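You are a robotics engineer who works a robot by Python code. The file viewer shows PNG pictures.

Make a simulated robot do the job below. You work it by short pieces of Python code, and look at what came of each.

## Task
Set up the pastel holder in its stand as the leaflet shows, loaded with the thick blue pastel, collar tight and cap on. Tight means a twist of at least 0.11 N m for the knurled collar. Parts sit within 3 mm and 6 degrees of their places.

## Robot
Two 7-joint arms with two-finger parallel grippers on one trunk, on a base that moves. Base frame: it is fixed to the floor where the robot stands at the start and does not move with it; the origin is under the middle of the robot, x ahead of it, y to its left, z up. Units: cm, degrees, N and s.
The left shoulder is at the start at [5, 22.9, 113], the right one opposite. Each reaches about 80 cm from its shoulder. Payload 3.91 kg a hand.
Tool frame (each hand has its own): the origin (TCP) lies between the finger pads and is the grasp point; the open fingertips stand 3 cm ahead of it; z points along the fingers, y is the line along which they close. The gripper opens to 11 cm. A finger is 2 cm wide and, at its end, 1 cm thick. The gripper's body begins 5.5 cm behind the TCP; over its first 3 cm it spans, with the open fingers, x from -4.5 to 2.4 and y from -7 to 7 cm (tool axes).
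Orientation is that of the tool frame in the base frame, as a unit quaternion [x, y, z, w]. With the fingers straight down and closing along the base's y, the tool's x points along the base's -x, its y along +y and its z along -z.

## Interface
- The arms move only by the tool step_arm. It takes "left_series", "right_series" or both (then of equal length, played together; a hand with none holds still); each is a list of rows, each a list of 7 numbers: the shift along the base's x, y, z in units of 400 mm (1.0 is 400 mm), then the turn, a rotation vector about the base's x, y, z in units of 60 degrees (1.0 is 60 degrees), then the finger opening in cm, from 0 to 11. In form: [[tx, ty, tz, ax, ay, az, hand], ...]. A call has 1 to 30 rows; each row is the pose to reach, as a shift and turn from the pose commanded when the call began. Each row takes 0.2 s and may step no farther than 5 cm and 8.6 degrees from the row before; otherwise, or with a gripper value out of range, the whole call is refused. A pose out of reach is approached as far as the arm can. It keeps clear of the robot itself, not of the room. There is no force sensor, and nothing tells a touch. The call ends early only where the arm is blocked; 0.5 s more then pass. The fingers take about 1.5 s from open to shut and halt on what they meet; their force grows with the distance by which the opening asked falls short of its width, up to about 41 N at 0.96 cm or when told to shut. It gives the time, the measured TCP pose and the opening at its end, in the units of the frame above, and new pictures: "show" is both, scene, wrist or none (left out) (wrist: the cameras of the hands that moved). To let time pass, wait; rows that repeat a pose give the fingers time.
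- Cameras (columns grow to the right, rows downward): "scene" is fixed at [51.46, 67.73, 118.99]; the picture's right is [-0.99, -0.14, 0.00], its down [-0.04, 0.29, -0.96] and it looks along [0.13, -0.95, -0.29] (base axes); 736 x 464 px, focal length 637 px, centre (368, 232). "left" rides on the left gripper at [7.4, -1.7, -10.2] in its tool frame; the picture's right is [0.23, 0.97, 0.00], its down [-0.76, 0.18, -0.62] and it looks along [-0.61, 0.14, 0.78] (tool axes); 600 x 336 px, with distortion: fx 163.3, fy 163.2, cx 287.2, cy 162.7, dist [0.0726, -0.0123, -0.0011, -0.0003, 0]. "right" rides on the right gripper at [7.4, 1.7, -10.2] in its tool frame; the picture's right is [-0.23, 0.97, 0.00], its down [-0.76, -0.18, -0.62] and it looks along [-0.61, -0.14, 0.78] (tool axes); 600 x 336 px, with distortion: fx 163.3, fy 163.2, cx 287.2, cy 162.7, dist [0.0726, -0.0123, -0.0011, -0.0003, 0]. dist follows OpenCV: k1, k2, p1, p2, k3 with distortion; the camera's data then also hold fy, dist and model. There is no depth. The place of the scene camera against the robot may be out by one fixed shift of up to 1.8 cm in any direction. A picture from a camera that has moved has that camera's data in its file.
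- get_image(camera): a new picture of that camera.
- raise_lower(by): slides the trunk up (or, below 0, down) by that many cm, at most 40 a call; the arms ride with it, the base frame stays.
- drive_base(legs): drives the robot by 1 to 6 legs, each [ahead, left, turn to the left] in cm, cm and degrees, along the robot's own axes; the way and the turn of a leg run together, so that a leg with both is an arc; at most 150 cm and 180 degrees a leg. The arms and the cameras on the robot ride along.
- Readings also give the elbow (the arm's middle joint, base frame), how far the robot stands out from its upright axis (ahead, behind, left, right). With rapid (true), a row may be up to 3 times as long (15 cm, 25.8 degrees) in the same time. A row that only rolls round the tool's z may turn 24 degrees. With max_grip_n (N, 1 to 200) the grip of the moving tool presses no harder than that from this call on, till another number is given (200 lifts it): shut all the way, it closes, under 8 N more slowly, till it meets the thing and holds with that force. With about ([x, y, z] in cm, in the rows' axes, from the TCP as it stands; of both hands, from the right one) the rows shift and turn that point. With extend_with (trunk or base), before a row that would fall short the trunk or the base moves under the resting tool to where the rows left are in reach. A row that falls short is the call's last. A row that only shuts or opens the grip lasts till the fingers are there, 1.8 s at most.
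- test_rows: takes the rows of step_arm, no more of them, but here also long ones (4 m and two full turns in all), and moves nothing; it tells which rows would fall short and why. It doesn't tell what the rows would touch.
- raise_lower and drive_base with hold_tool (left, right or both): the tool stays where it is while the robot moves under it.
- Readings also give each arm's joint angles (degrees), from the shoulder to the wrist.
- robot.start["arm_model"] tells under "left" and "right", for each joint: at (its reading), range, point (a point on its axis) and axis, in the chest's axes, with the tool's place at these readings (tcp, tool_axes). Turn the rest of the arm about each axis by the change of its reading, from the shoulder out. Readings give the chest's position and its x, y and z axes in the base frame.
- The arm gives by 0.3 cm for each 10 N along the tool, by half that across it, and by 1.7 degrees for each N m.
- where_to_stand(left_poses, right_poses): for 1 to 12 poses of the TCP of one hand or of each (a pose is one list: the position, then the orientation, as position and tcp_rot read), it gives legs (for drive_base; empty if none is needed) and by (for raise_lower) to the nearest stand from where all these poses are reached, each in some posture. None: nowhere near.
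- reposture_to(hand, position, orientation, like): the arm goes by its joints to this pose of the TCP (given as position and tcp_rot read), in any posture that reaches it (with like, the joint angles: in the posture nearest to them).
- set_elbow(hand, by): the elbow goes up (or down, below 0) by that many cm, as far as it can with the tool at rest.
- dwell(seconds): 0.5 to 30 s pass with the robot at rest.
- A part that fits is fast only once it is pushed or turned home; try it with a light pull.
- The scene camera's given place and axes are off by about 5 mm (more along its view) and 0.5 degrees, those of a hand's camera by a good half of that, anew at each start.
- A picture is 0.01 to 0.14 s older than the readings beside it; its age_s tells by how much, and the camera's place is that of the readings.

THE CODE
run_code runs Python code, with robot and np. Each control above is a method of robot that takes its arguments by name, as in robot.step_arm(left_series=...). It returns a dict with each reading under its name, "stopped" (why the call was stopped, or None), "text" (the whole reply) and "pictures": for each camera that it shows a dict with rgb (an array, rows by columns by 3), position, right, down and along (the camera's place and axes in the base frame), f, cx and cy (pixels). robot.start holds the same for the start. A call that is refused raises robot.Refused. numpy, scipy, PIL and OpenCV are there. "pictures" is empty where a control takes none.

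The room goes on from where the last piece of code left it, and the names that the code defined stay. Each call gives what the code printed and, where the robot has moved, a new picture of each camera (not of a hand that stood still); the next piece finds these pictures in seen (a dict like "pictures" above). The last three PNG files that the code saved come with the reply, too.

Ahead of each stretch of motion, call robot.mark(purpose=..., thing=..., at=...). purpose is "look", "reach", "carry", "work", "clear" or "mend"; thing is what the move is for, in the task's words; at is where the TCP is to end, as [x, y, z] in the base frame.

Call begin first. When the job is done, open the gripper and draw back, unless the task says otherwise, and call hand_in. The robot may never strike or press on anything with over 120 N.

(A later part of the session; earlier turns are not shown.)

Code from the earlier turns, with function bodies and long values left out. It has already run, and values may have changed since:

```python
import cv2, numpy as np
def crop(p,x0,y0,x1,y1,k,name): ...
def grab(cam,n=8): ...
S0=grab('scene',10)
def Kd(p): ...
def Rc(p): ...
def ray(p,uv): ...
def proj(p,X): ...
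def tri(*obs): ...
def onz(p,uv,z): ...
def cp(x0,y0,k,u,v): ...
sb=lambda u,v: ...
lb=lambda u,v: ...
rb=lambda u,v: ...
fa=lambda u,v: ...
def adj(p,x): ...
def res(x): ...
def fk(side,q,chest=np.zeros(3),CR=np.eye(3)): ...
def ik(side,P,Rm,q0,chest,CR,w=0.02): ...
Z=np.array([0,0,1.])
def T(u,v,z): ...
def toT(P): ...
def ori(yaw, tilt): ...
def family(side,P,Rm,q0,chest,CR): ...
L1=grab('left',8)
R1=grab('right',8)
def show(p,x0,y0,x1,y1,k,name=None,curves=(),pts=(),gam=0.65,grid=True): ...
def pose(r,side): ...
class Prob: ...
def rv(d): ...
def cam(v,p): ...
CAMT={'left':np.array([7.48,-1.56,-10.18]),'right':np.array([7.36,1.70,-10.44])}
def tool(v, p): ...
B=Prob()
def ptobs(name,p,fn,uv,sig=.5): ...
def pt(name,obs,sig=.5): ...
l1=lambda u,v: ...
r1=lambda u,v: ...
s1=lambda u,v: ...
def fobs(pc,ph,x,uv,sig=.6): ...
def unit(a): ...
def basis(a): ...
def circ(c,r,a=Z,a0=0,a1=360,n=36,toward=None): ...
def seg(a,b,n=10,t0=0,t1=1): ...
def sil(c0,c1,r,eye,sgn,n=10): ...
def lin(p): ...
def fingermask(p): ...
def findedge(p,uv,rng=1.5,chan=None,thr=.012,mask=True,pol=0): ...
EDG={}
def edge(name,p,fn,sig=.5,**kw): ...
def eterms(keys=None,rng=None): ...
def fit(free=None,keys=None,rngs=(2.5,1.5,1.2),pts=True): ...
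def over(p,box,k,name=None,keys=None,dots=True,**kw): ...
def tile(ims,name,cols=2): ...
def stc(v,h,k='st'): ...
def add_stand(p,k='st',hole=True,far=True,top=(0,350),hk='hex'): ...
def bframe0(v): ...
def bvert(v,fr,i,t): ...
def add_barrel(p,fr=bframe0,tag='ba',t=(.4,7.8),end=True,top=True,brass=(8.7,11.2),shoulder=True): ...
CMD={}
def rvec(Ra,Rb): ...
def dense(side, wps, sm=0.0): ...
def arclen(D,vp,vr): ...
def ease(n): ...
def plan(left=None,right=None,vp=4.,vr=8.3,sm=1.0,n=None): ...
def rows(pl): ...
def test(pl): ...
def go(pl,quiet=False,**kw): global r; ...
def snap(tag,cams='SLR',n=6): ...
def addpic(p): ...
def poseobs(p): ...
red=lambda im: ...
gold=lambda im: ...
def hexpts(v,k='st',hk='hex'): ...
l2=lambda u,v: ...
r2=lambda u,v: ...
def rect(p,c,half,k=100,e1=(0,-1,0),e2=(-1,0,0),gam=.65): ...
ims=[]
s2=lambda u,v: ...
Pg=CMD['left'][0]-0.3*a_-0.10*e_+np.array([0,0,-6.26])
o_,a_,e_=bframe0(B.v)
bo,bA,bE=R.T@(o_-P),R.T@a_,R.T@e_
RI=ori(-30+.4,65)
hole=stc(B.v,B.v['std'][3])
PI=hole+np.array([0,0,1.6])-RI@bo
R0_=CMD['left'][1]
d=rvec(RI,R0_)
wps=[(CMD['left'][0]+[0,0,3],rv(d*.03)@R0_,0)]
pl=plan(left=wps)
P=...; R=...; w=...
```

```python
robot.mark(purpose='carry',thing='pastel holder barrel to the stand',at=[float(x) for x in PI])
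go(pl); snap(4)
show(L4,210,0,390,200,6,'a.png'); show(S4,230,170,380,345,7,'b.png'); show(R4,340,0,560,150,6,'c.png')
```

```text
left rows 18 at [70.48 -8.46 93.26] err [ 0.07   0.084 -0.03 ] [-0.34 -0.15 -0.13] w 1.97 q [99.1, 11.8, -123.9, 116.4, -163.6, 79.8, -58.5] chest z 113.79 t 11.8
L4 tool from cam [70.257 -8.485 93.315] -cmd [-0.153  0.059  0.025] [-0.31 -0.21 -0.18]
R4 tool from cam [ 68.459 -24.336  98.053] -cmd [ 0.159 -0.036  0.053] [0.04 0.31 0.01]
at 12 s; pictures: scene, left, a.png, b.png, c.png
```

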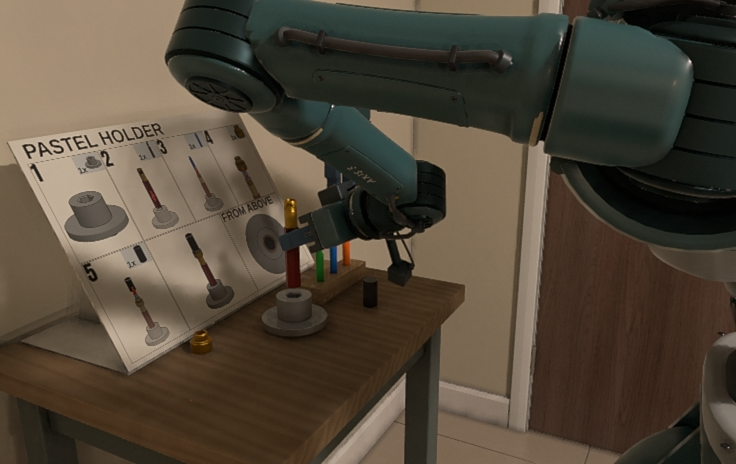

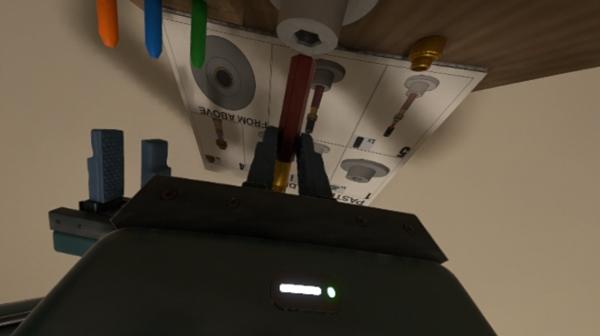

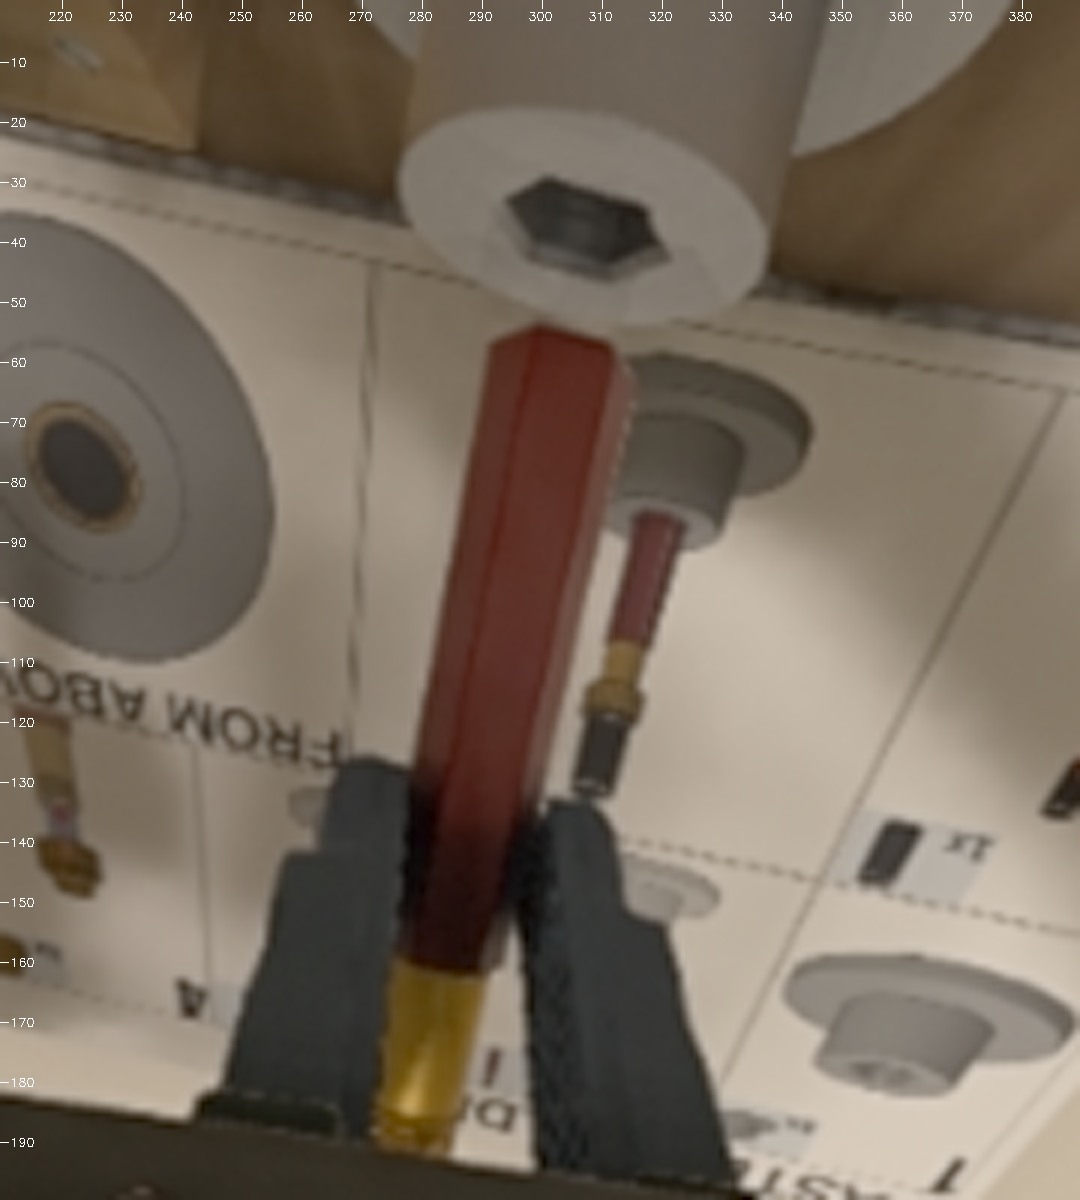

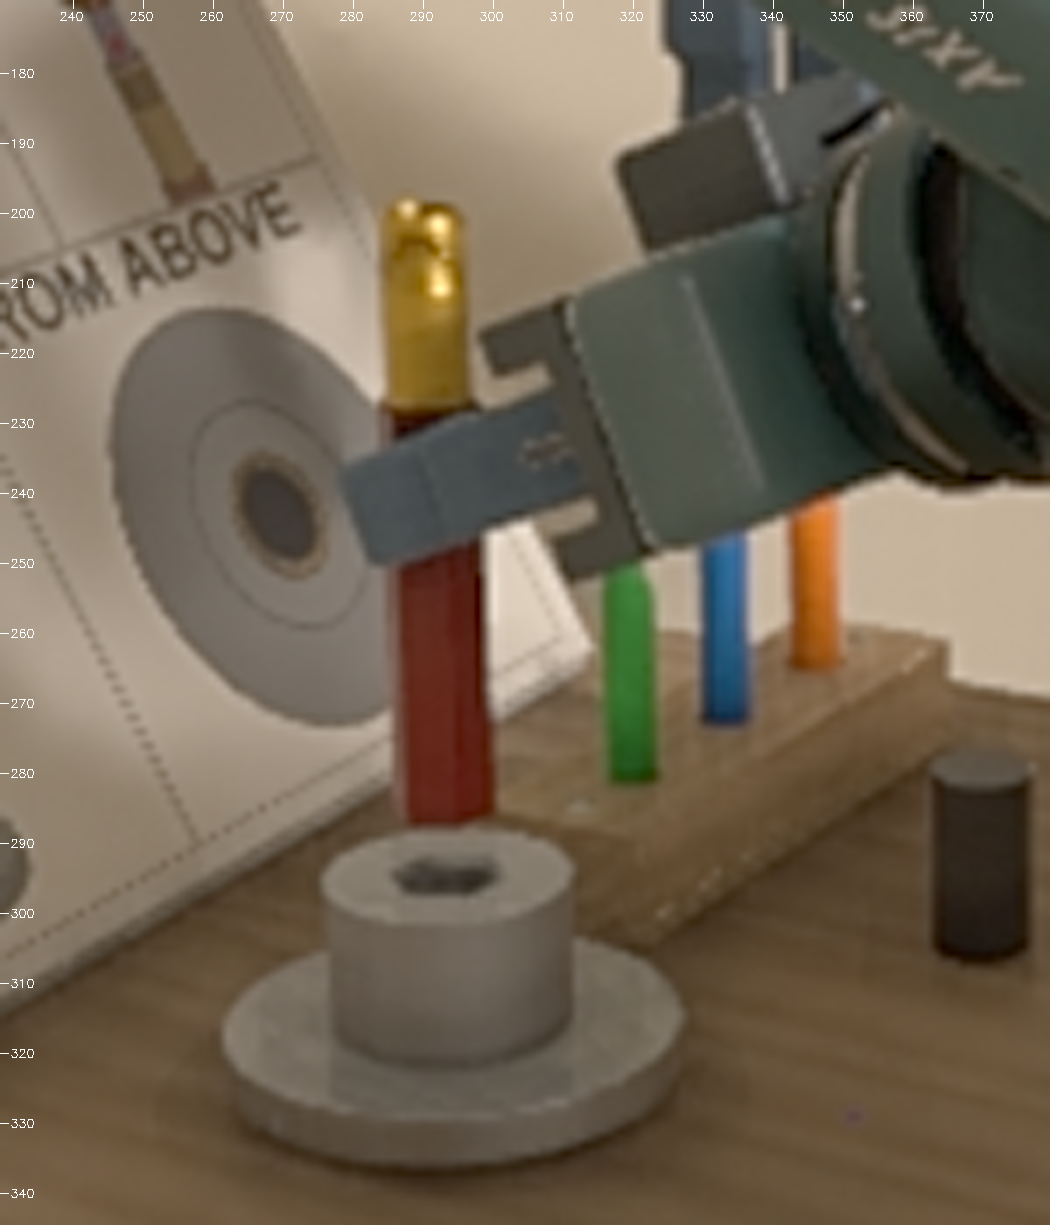

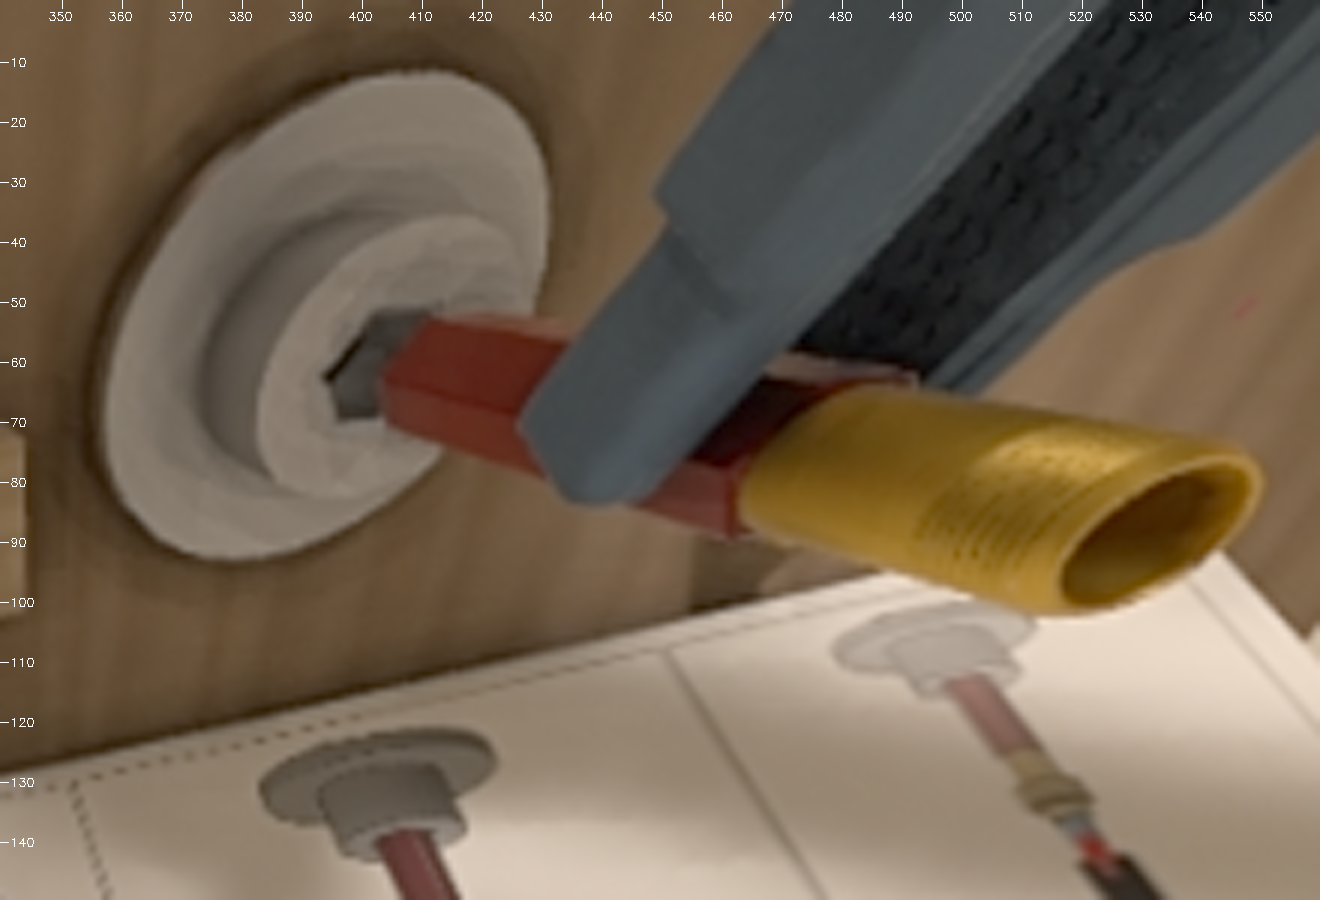

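```python
poseobs(L4); poseobs(R4)
def mkframe(key):
    def fr(v):
        x=v[key]; a=unit([np.tan(np.radians(x[3])),np.tan(np.radians(x[4])),1]); e=np.array([np.cos(np.radians(x[5])),np.sin(np.radians(x[5])),0]); return x[:3].copy(),a,unit(e-(e@a)*a)
    return fr
B.add('b4',np.r_[hole+[0,0,1.6],0,0,0.4],[1,1,1,3,3,10]); f4=mkframe('b4')
def faces(p,fr,tag,t,sig=.4):
    e=cam(B.v,p)['position']; o,a,_=fr(B.v)
    def vis(i): mid=(bvert(B.v,fr,i,0)+bvert(B.v,fr,i+1,0))/2; d=e-mid; d-=(d@a)*a; return unit(d)@unit(mid-o)>.12
    for i in range(6):
        if vis(i) and vis(i-1): edge(tag+'_face%d'%i,p,lambda v,e,i=i:seg(bvert(v,fr,i,t[0]),bvert(v,fr,i,t[1]),14),chan=lambda im:im[...,1],sig=sig)
add_barrel(L4,f4,'b4',t=(.3,5.2),top=False,brass=None); faces(L4,f4,'b4',(.3,5))
add_barrel(S4,f4,'b4',t=(.3,5.2),top=False,shoulder=True); faces(S4,f4,'b4',(.3,5))
add_barrel(R4,f4,'b4',t=(.5,2.6),top=False,shoulder=False,brass=(9,11.5)); faces(R4,f4,'b4',(.3,2.6))
for k,e in EDG.items():
    if k.startswith('b4') and ('long' in k or 'end' in k or '_br' in k): e['kw']['chan']=None
edge('st_top',L4,lambda v,e:circ(stc(v,v['std'][3]),v['std'][2],Z,-160,160,40,e))
for i in range(6): edge('hex%d'%i,L4,lambda v,e,i=i:seg(hexpts(v)[i],hexpts(v)[i+1],4,.2,.8),sig=.8)
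for sg in(-1,1): edge('st_sil%d'%sg,L4,lambda v,e,sg=sg:sil(stc(v,2),stc(v,3.8),v['std'][2],e,sg,8))
edge('st_top',R4,lambda v,e:circ(stc(v,v['std'][3]),v['std'][2],Z,-100,100,30,e)); edge('st_disc',R4,lambda v,e:circ(stc(v,v['std'][1]),v['std'][0],Z,-120,120,40,e))
add_stand(S4,hole=False)
fit(['e_L4','e_R4'],keys=lambda k:not k.startswith('b4'),rngs=(4,2)); fit(['b4'],rngs=(3,2,2)); tm=fit(rngs=(1.5,1.2))
print(B.v['b4'],B.sd['b4'],B.v['st'],B.v['hex'],B.v['std'],B.v['zt'],B.v['bad'])
P,R=tool(B.v,L4); print(P-CMD['left'][0],'predicted end',P+R@bo,R@bA)
tile([over(L4,(265,5,350,135),7),over(S4,(260,190,330,335),6)],'a.png'); over(R4,(350,0,560,110),7,'b.png')
```

```text
[72.546 -9.679 85.437  0.701 -0.367 -0.684] [0.036 0.037 0.043 0.14  0.164 0.526] [72.586 -9.835] [ 1.141 -1.176] [4.485 1.098 2.397 4.164] [79.889] [ 1.7    8.418 11.96   0.721]
[ 0.027  0.102 -0.112] predicted end [72.691 -9.785 85.437] [0.001 0.003 1.   ]
at 12 s; pictures: a.png, b.png
```

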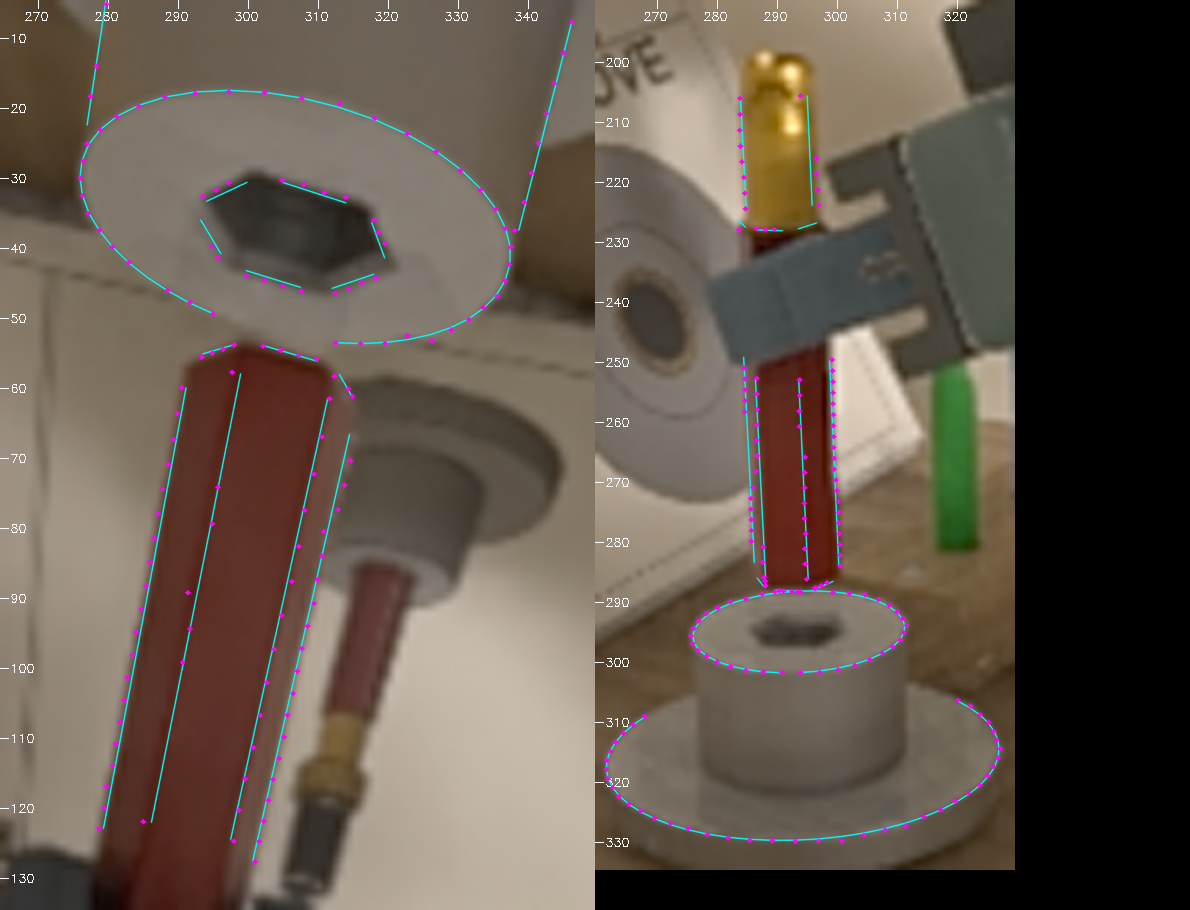

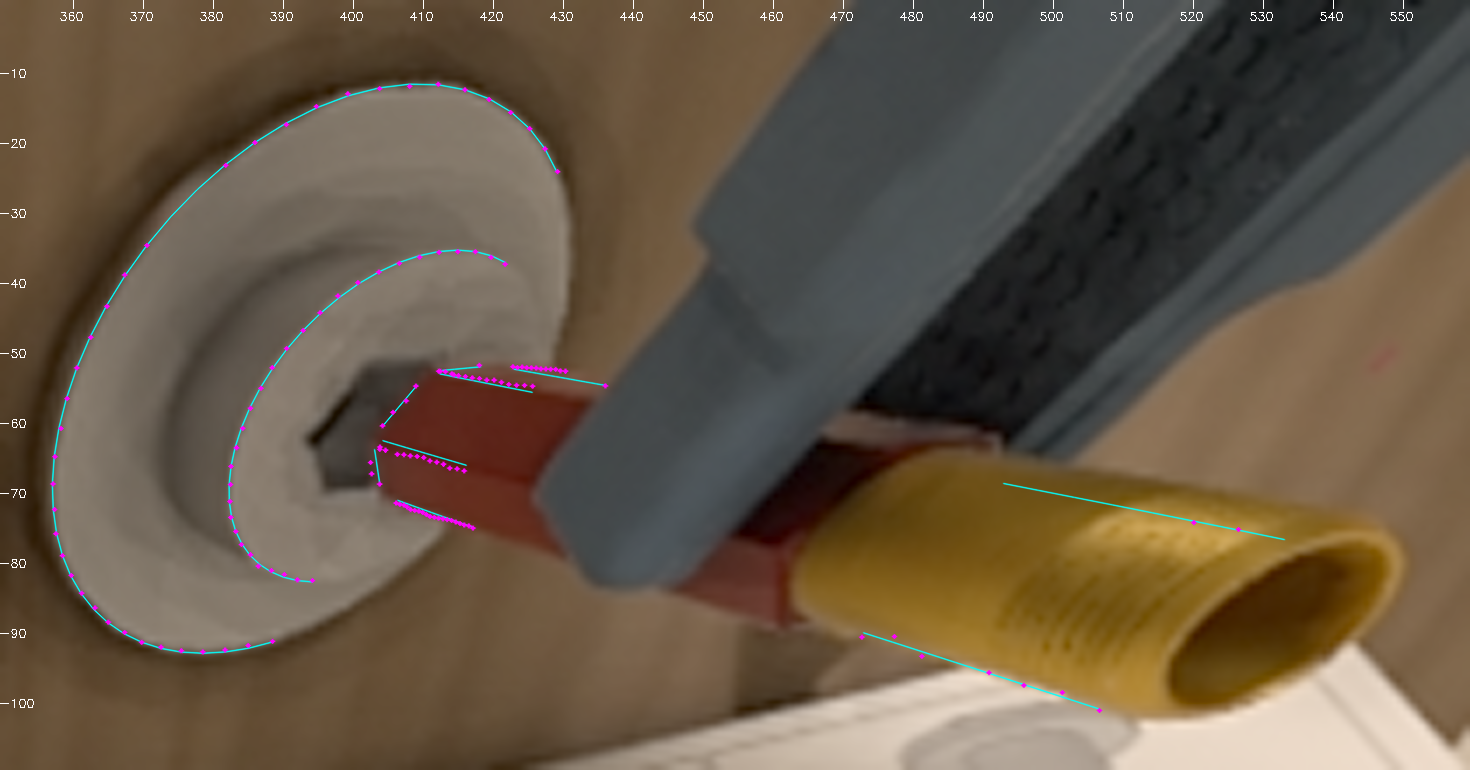

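```python
for k in [k for k in EDG if k.startswith('ba_') and (k.endswith('L1') or k.endswith('R1') or '_br' in k or '_top' in k)]: EDG.pop(k)
for k,e in EDG.items():
    if k.startswith('ba_'): e['sig']=1.0
B.prior['bad']=(np.array([1.78,8.4,12.0,.8]),np.array([.1,.2,.2,.1])); B.v['bad'][:]=[1.78,8.4,12,.81]
B.add('bore',.62,.1)
edge('b4_rim',R4,lambda v,e:circ(f4(v)[0]+v['bad'][2]*f4(v)[1],v['bad'][3],f4(v)[1],100,260,20,e))
edge('b4_bore',R4,lambda v,e:circ(f4(v)[0]+v['bad'][2]*f4(v)[1],v['bore'][0],f4(v)[1],-100,100,20,e))
B.v['b4'][:]=[72.6,-9.72,85.43,.2,0,0]
fit(['b4','bad','bore'],rngs=(4,3,2)); tm=fit(rngs=(2,1.5,1.2))
print(B.v['b4'],B.sd['b4'],B.v['st'],B.v['hex'],B.v['std'],B.v['zt'],B.v['bad'],B.v['bore'])
P,R=tool(B.v,L4); print(P-CMD['left'][0],'predicted end',P+R@bo,R@bA)
tile([over(L4,(265,5,350,135),7),over(S4,(260,190,330,335),6)],'a.png'); over(R4,(350,0,560,110),7,'b.png')
```

```text
[72.589 -9.681 85.449  0.338 -0.275  0.235] [0.039 0.038 0.045 0.131 0.157 0.479] [72.61  -9.834] [1.155 1.114] [4.488 1.137 2.399 4.203] [79.849] [ 1.755  8.374 11.969  0.756] [0.716]
[-0.02   0.134 -0.114] predicted end [72.643 -9.756 85.435] [0.001 0.003 1.   ]
at 12 s; pictures: a.png, b.png
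```

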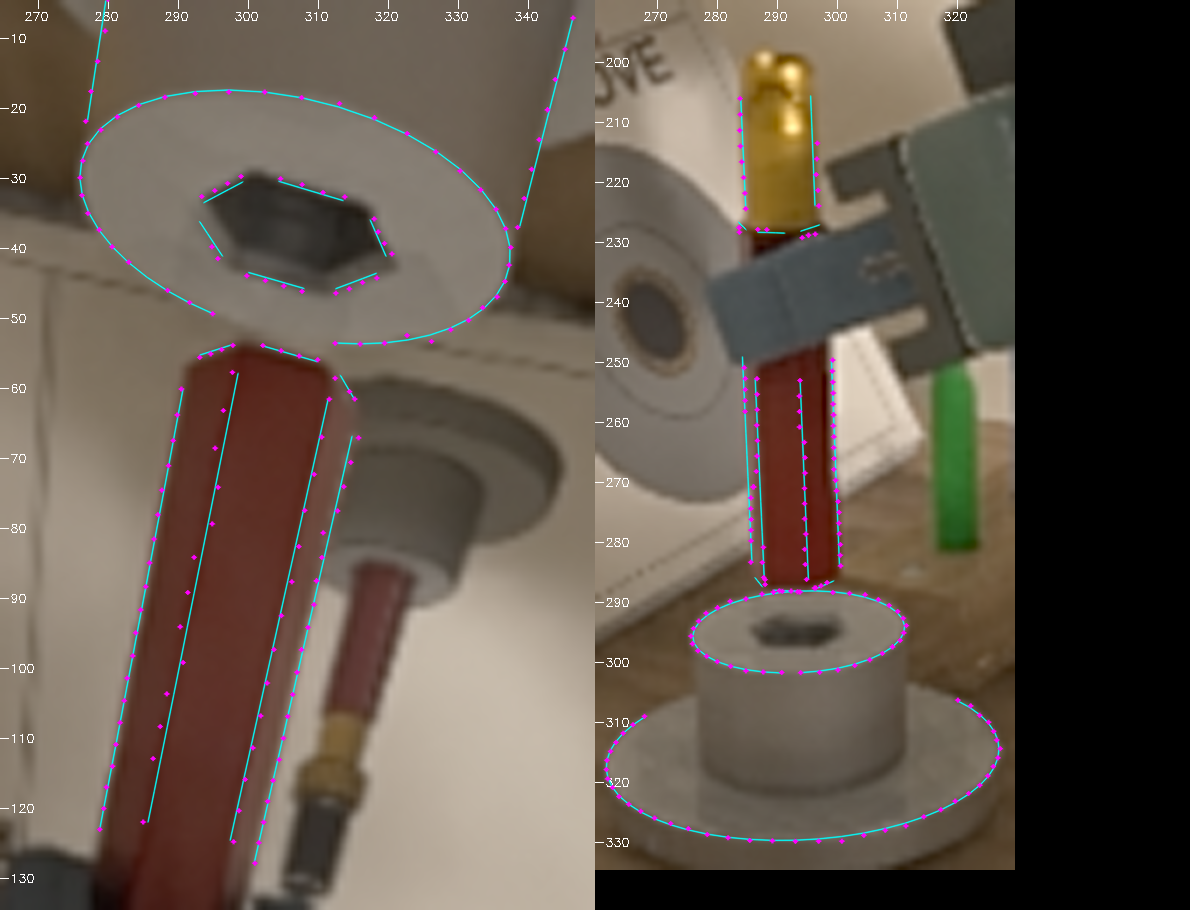

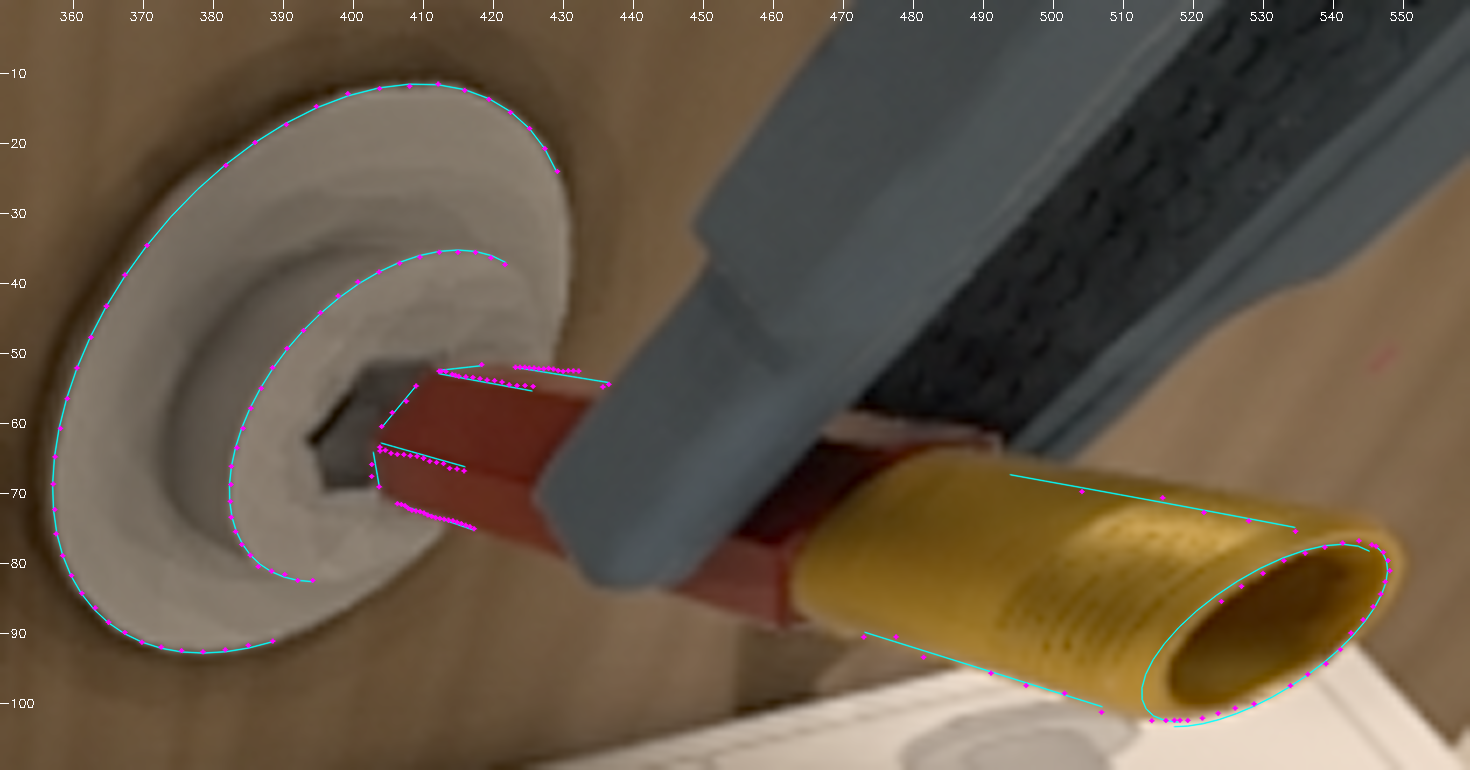

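```python
Pn=CMD['left'][0]+np.array([0.0,-0.13,0]); Rn=rv([0,-.1,0.3])@CMD['left'][1]
end0=CMD['left'][0]+CMD['left'][1]@bo; endn=end0+np.array([0,-.13,0])
gap=B.v['b4'][2]-stc(B.v,B.v['std'][3])[2]; print(gap)
seq=[(endn-np.array([0,0,dz])-Rn@bo,Rn,0.) for dz in (.4,.9,1.25,1.55,1.9,2.4,3.0,3.45,gap+2.3)]
pl=dict(left=seq); tr_=robot.test_rows(**rows(pl))['text']; print(tr_)
if 'every row' in tr_:
    robot.mark(purpose='carry',thing='pastel holder barrel into the stand',at=[float(x) for x in seq[-1][0]])
    go(pl); snap(5)
    tile([show(L5,240,0,370,200,5),show(S5,250,200,350,345,7)],'a.png'); show(R5,340,0,560,150,6,'b.png')
```

```text
1.396725723933912
every row is in reach
left rows 9 at [70.45 -8.67 89.6 ] err [0.061 0.016 0.011] [-0.03  0.09  0.03] w 1.97 q [101.2, 5.1, -132.3, 113.1, -163.1, 77.8, -48.9] chest z 113.26 t 14.1
L5 tool from cam [70.337 -8.537 89.724] -cmd [-0.053  0.149  0.135] [ 0.02  0.15 -0.02]
R5 tool from cam [ 68.459 -24.353  98.052] -cmd [ 0.159 -0.053  0.052] [ 0.06  0.3  -0.  ]
at 14 s; pictures: scene, left, a.png, b.png
```

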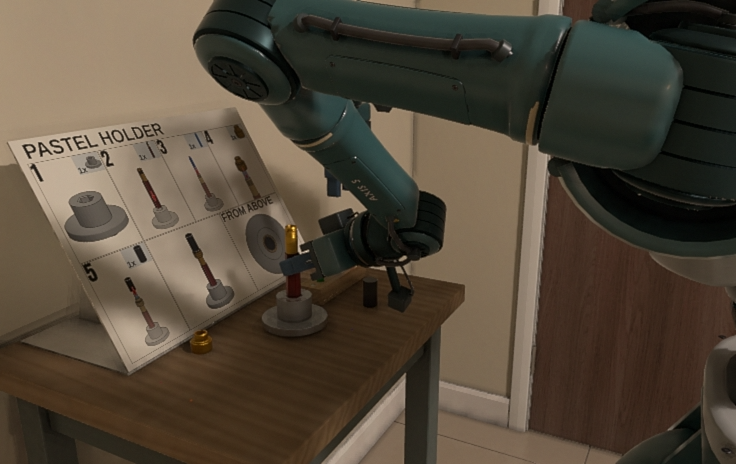

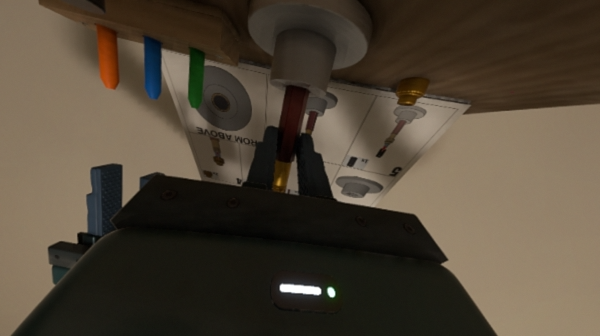

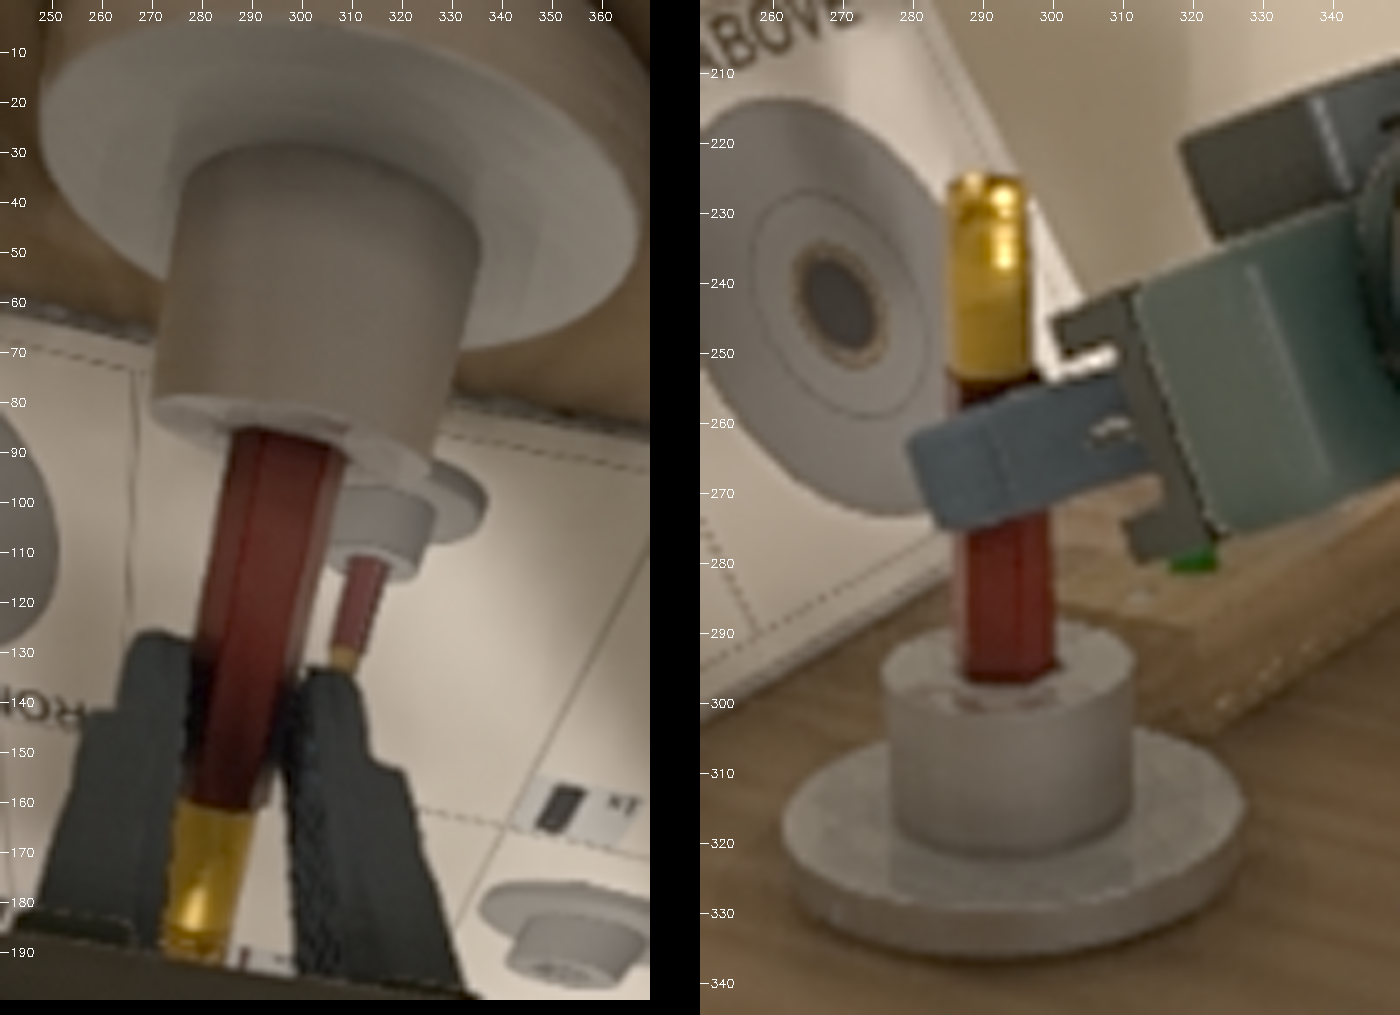

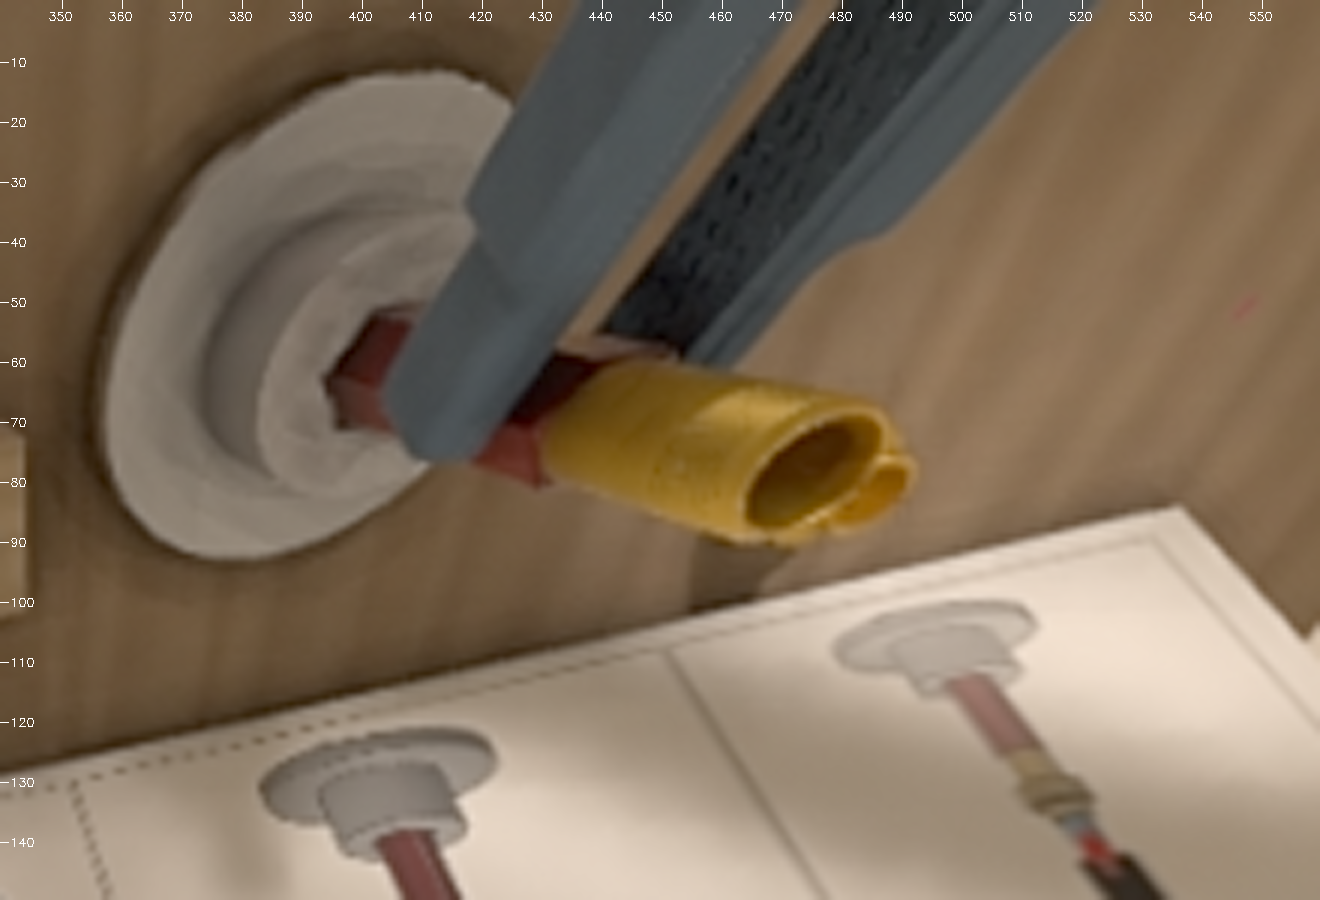

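```python
def shift_between(pa,pb,box,up=1):
    x0,y0,x1,y1=box; a=lin(pa).mean(-1); b=lin(pb).mean(-1)
    t=a[y0:y1,x0:x1]; m=15; reg=b[max(0,y0-m):y1+m,max(0,x0-m):x1+m]; cc=cv2.matchTemplate(reg,t,cv2.TM_CCOEFF_NORMED); _,_,_,loc=cv2.minMaxLoc(cc)
    Wm=np.float32([[1,0,max(0,x0-m)+loc[0]],[0,1,max(0,y0-m)+loc[1]]])
    c,Wm=cv2.findTransformECC(t,b,Wm,cv2.MOTION_TRANSLATION,(3,100,1e-6),None,1); return np.array([Wm[0,2]-x0,Wm[1,2]-y0]),round(c,3)
P0=CMD['left'][0].copy(); seq=[(P0-np.array([0,0,dz]),CMD['left'][1],0.) for dz in(.3,.6,.85)]
robot.mark(purpose='carry',thing='pastel holder barrel into the stand',at=[float(x) for x in seq[-1][0]])
go(dict(left=seq)); snap(6)
print('finger',shift_between(S5,S6,(300,252,325,275)),'brass',shift_between(S5,S6,(286,222,296,257)), 'px per cm',proj(cam(B.v,S5),[[72.6,-9.8,90],[72.6,-9.8,89]]))
tile([show(L6,240,0,370,200,5),show(S6,250,200,350,345,7)],'a.png')
```

```text
left rows 3 at [70.41 -8.68 88.91] err [0.021 0.006 0.171] [-0.07 -0.06  0.02] w 1.97 q [100.8, 3.2, -134.6, 111.8, -163.6, 77.7, -46.3] chest z 113.77 t 15.2
L6 tool from cam [70.305 -8.582 88.98 ] -cmd [-0.085  0.104  0.241] [-0.03 -0.1   0.09]
R6 tool from cam [ 68.429 -24.315  98.032] -cmd [ 0.129 -0.015  0.032] [0.04 0.31 0.02]
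finger (array([0.11 , 5.511], dtype=float32), 0.793) brass (array([0.571, 5.459], dtype=float32), 0.908) px per cm [[291.972 253.597]
 [292.238 260.634]]
at 15 s; pictures: scene, left, a.png
```

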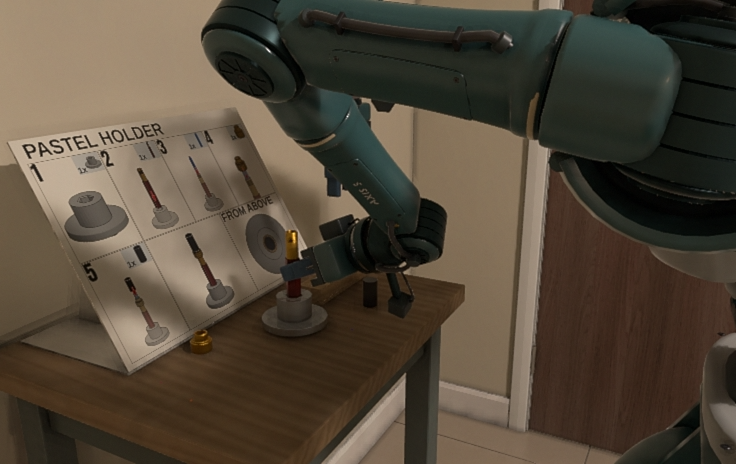

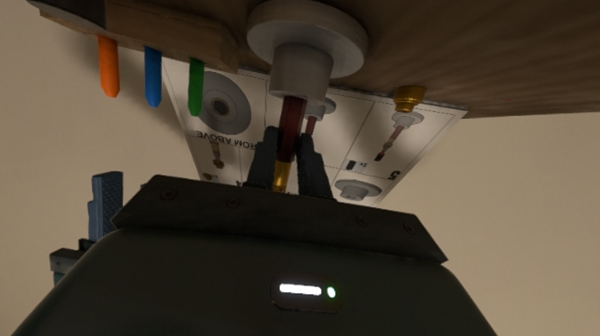

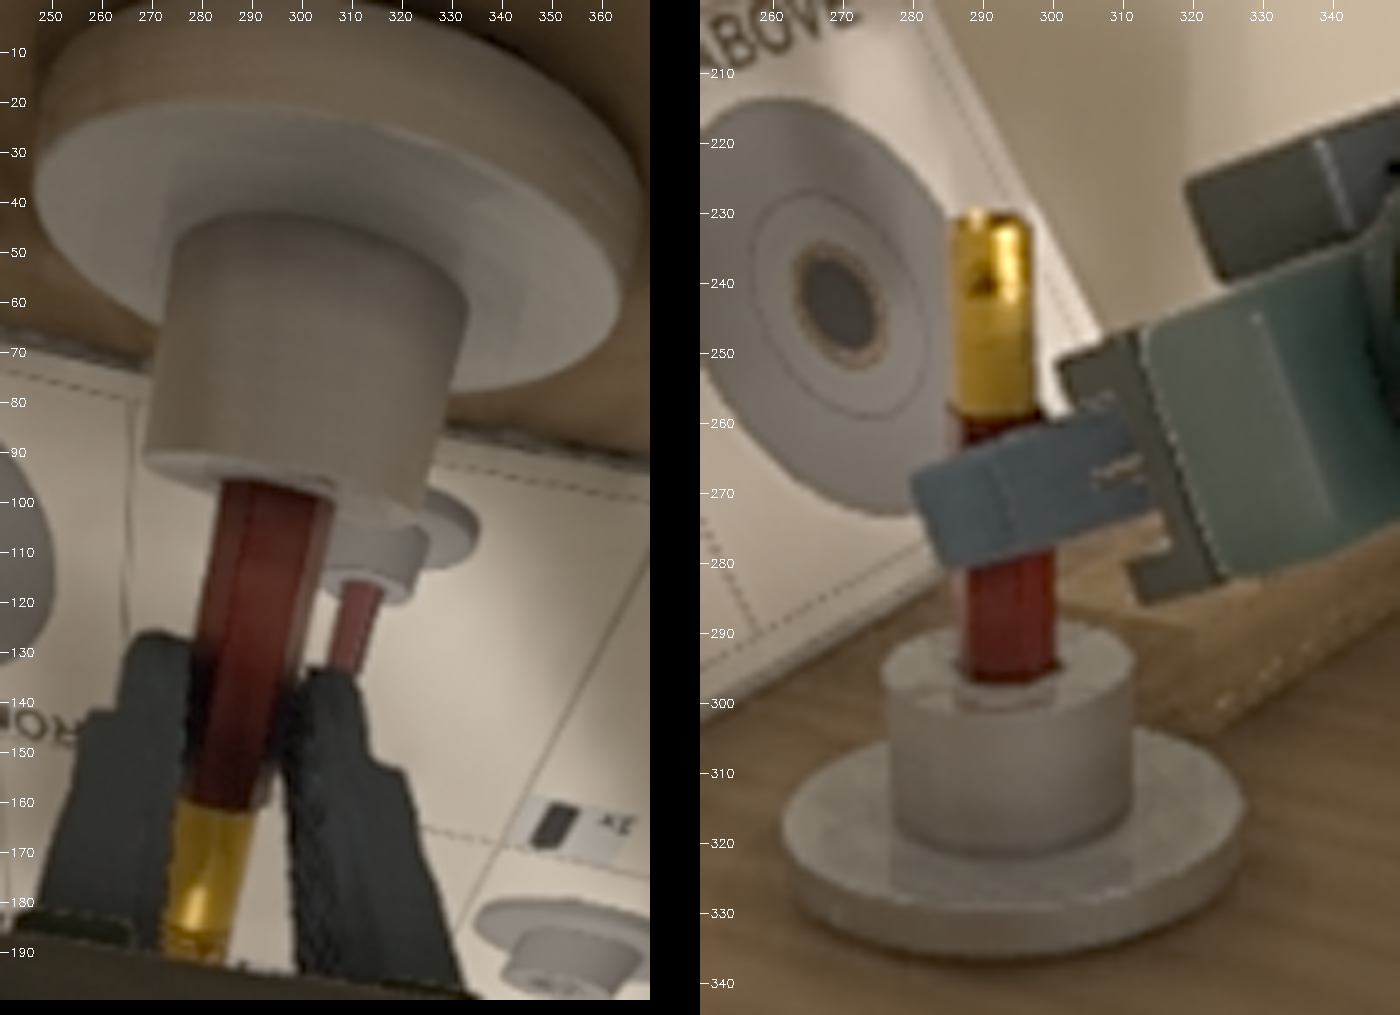

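```python
P0=CMD['left'][0].copy(); seq=[(P0-np.array([0,0,dz]),CMD['left'][1],0.) for dz in(.15,.28)]
robot.mark(purpose='work',thing='press the barrel home in the stand',at=[float(x) for x in seq[-1][0]])
go(dict(left=seq)); snap(7)
print('finger',shift_between(S6,S7,(300,257,325,280)),'brass',shift_between(S6,S7,(286,228,296,262)),'boss in left',shift_between(L6,L7,(265,30,335,100)),'brass in left',shift_between(L6,L7,(276,150,292,180)))
```

```text
left rows 2 at [70.37 -8.68 88.89] err [-0.019  0.006  0.431] [-0.24 -0.44  0.11] w 1.97 q [101.5, 2.4, -135.2, 111.9, -163.3, 77.8, -45.4] chest z 113.49 t 15.9
L7 tool from cam [70.41  -8.656 88.891] -cmd [0.02  0.03  0.432] [-0.02 -0.41  0.07]
R7 tool from cam [ 68.252 -24.405  98.199] -cmd [-0.048 -0.105  0.199] [-0.1   0.17 -0.02]
finger (array([0.321, 0.014], dtype=float32), 0.954) brass (array([ 0.381, -0.034], dtype=float32), 0.991) boss in left (array([ 0.144, -0.102], dtype=float32), 0.985) brass in left (array([ 0.093, -0.297], dtype=float32), 0.998)
at 16 s; pictures: scene
```

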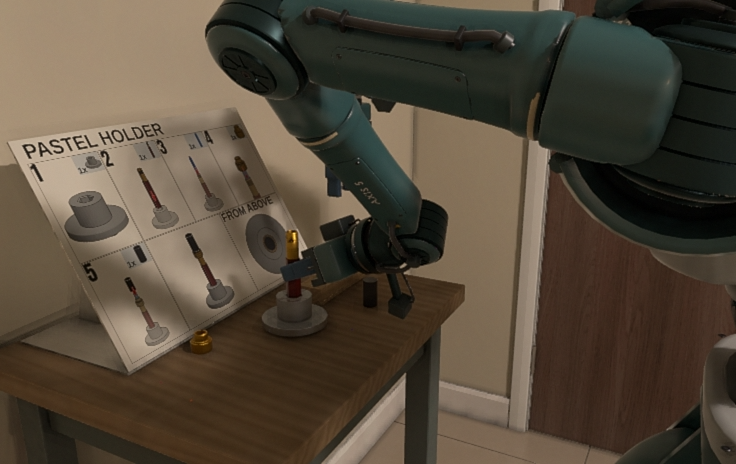

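```python
tile([show(L3,95,0,180,70,9),show(L6,380,75,440,125,12),show(S2,182,320,222,360,16),show(R2,450,60,505,100,14)],'a.png')
tile([show(L6,85,20,225,130,6),show(S2,305,225,390,315,8)],'b.png')
tile([show(L2,155,35,210,85,12),show(R2,285,0,345,45,12),show(R2,255,80,345,130,8),show(R1,310,95,345,128,18)],'c.png')
```

```text
at 16 s; pictures: a.png, b.png, c.png
```

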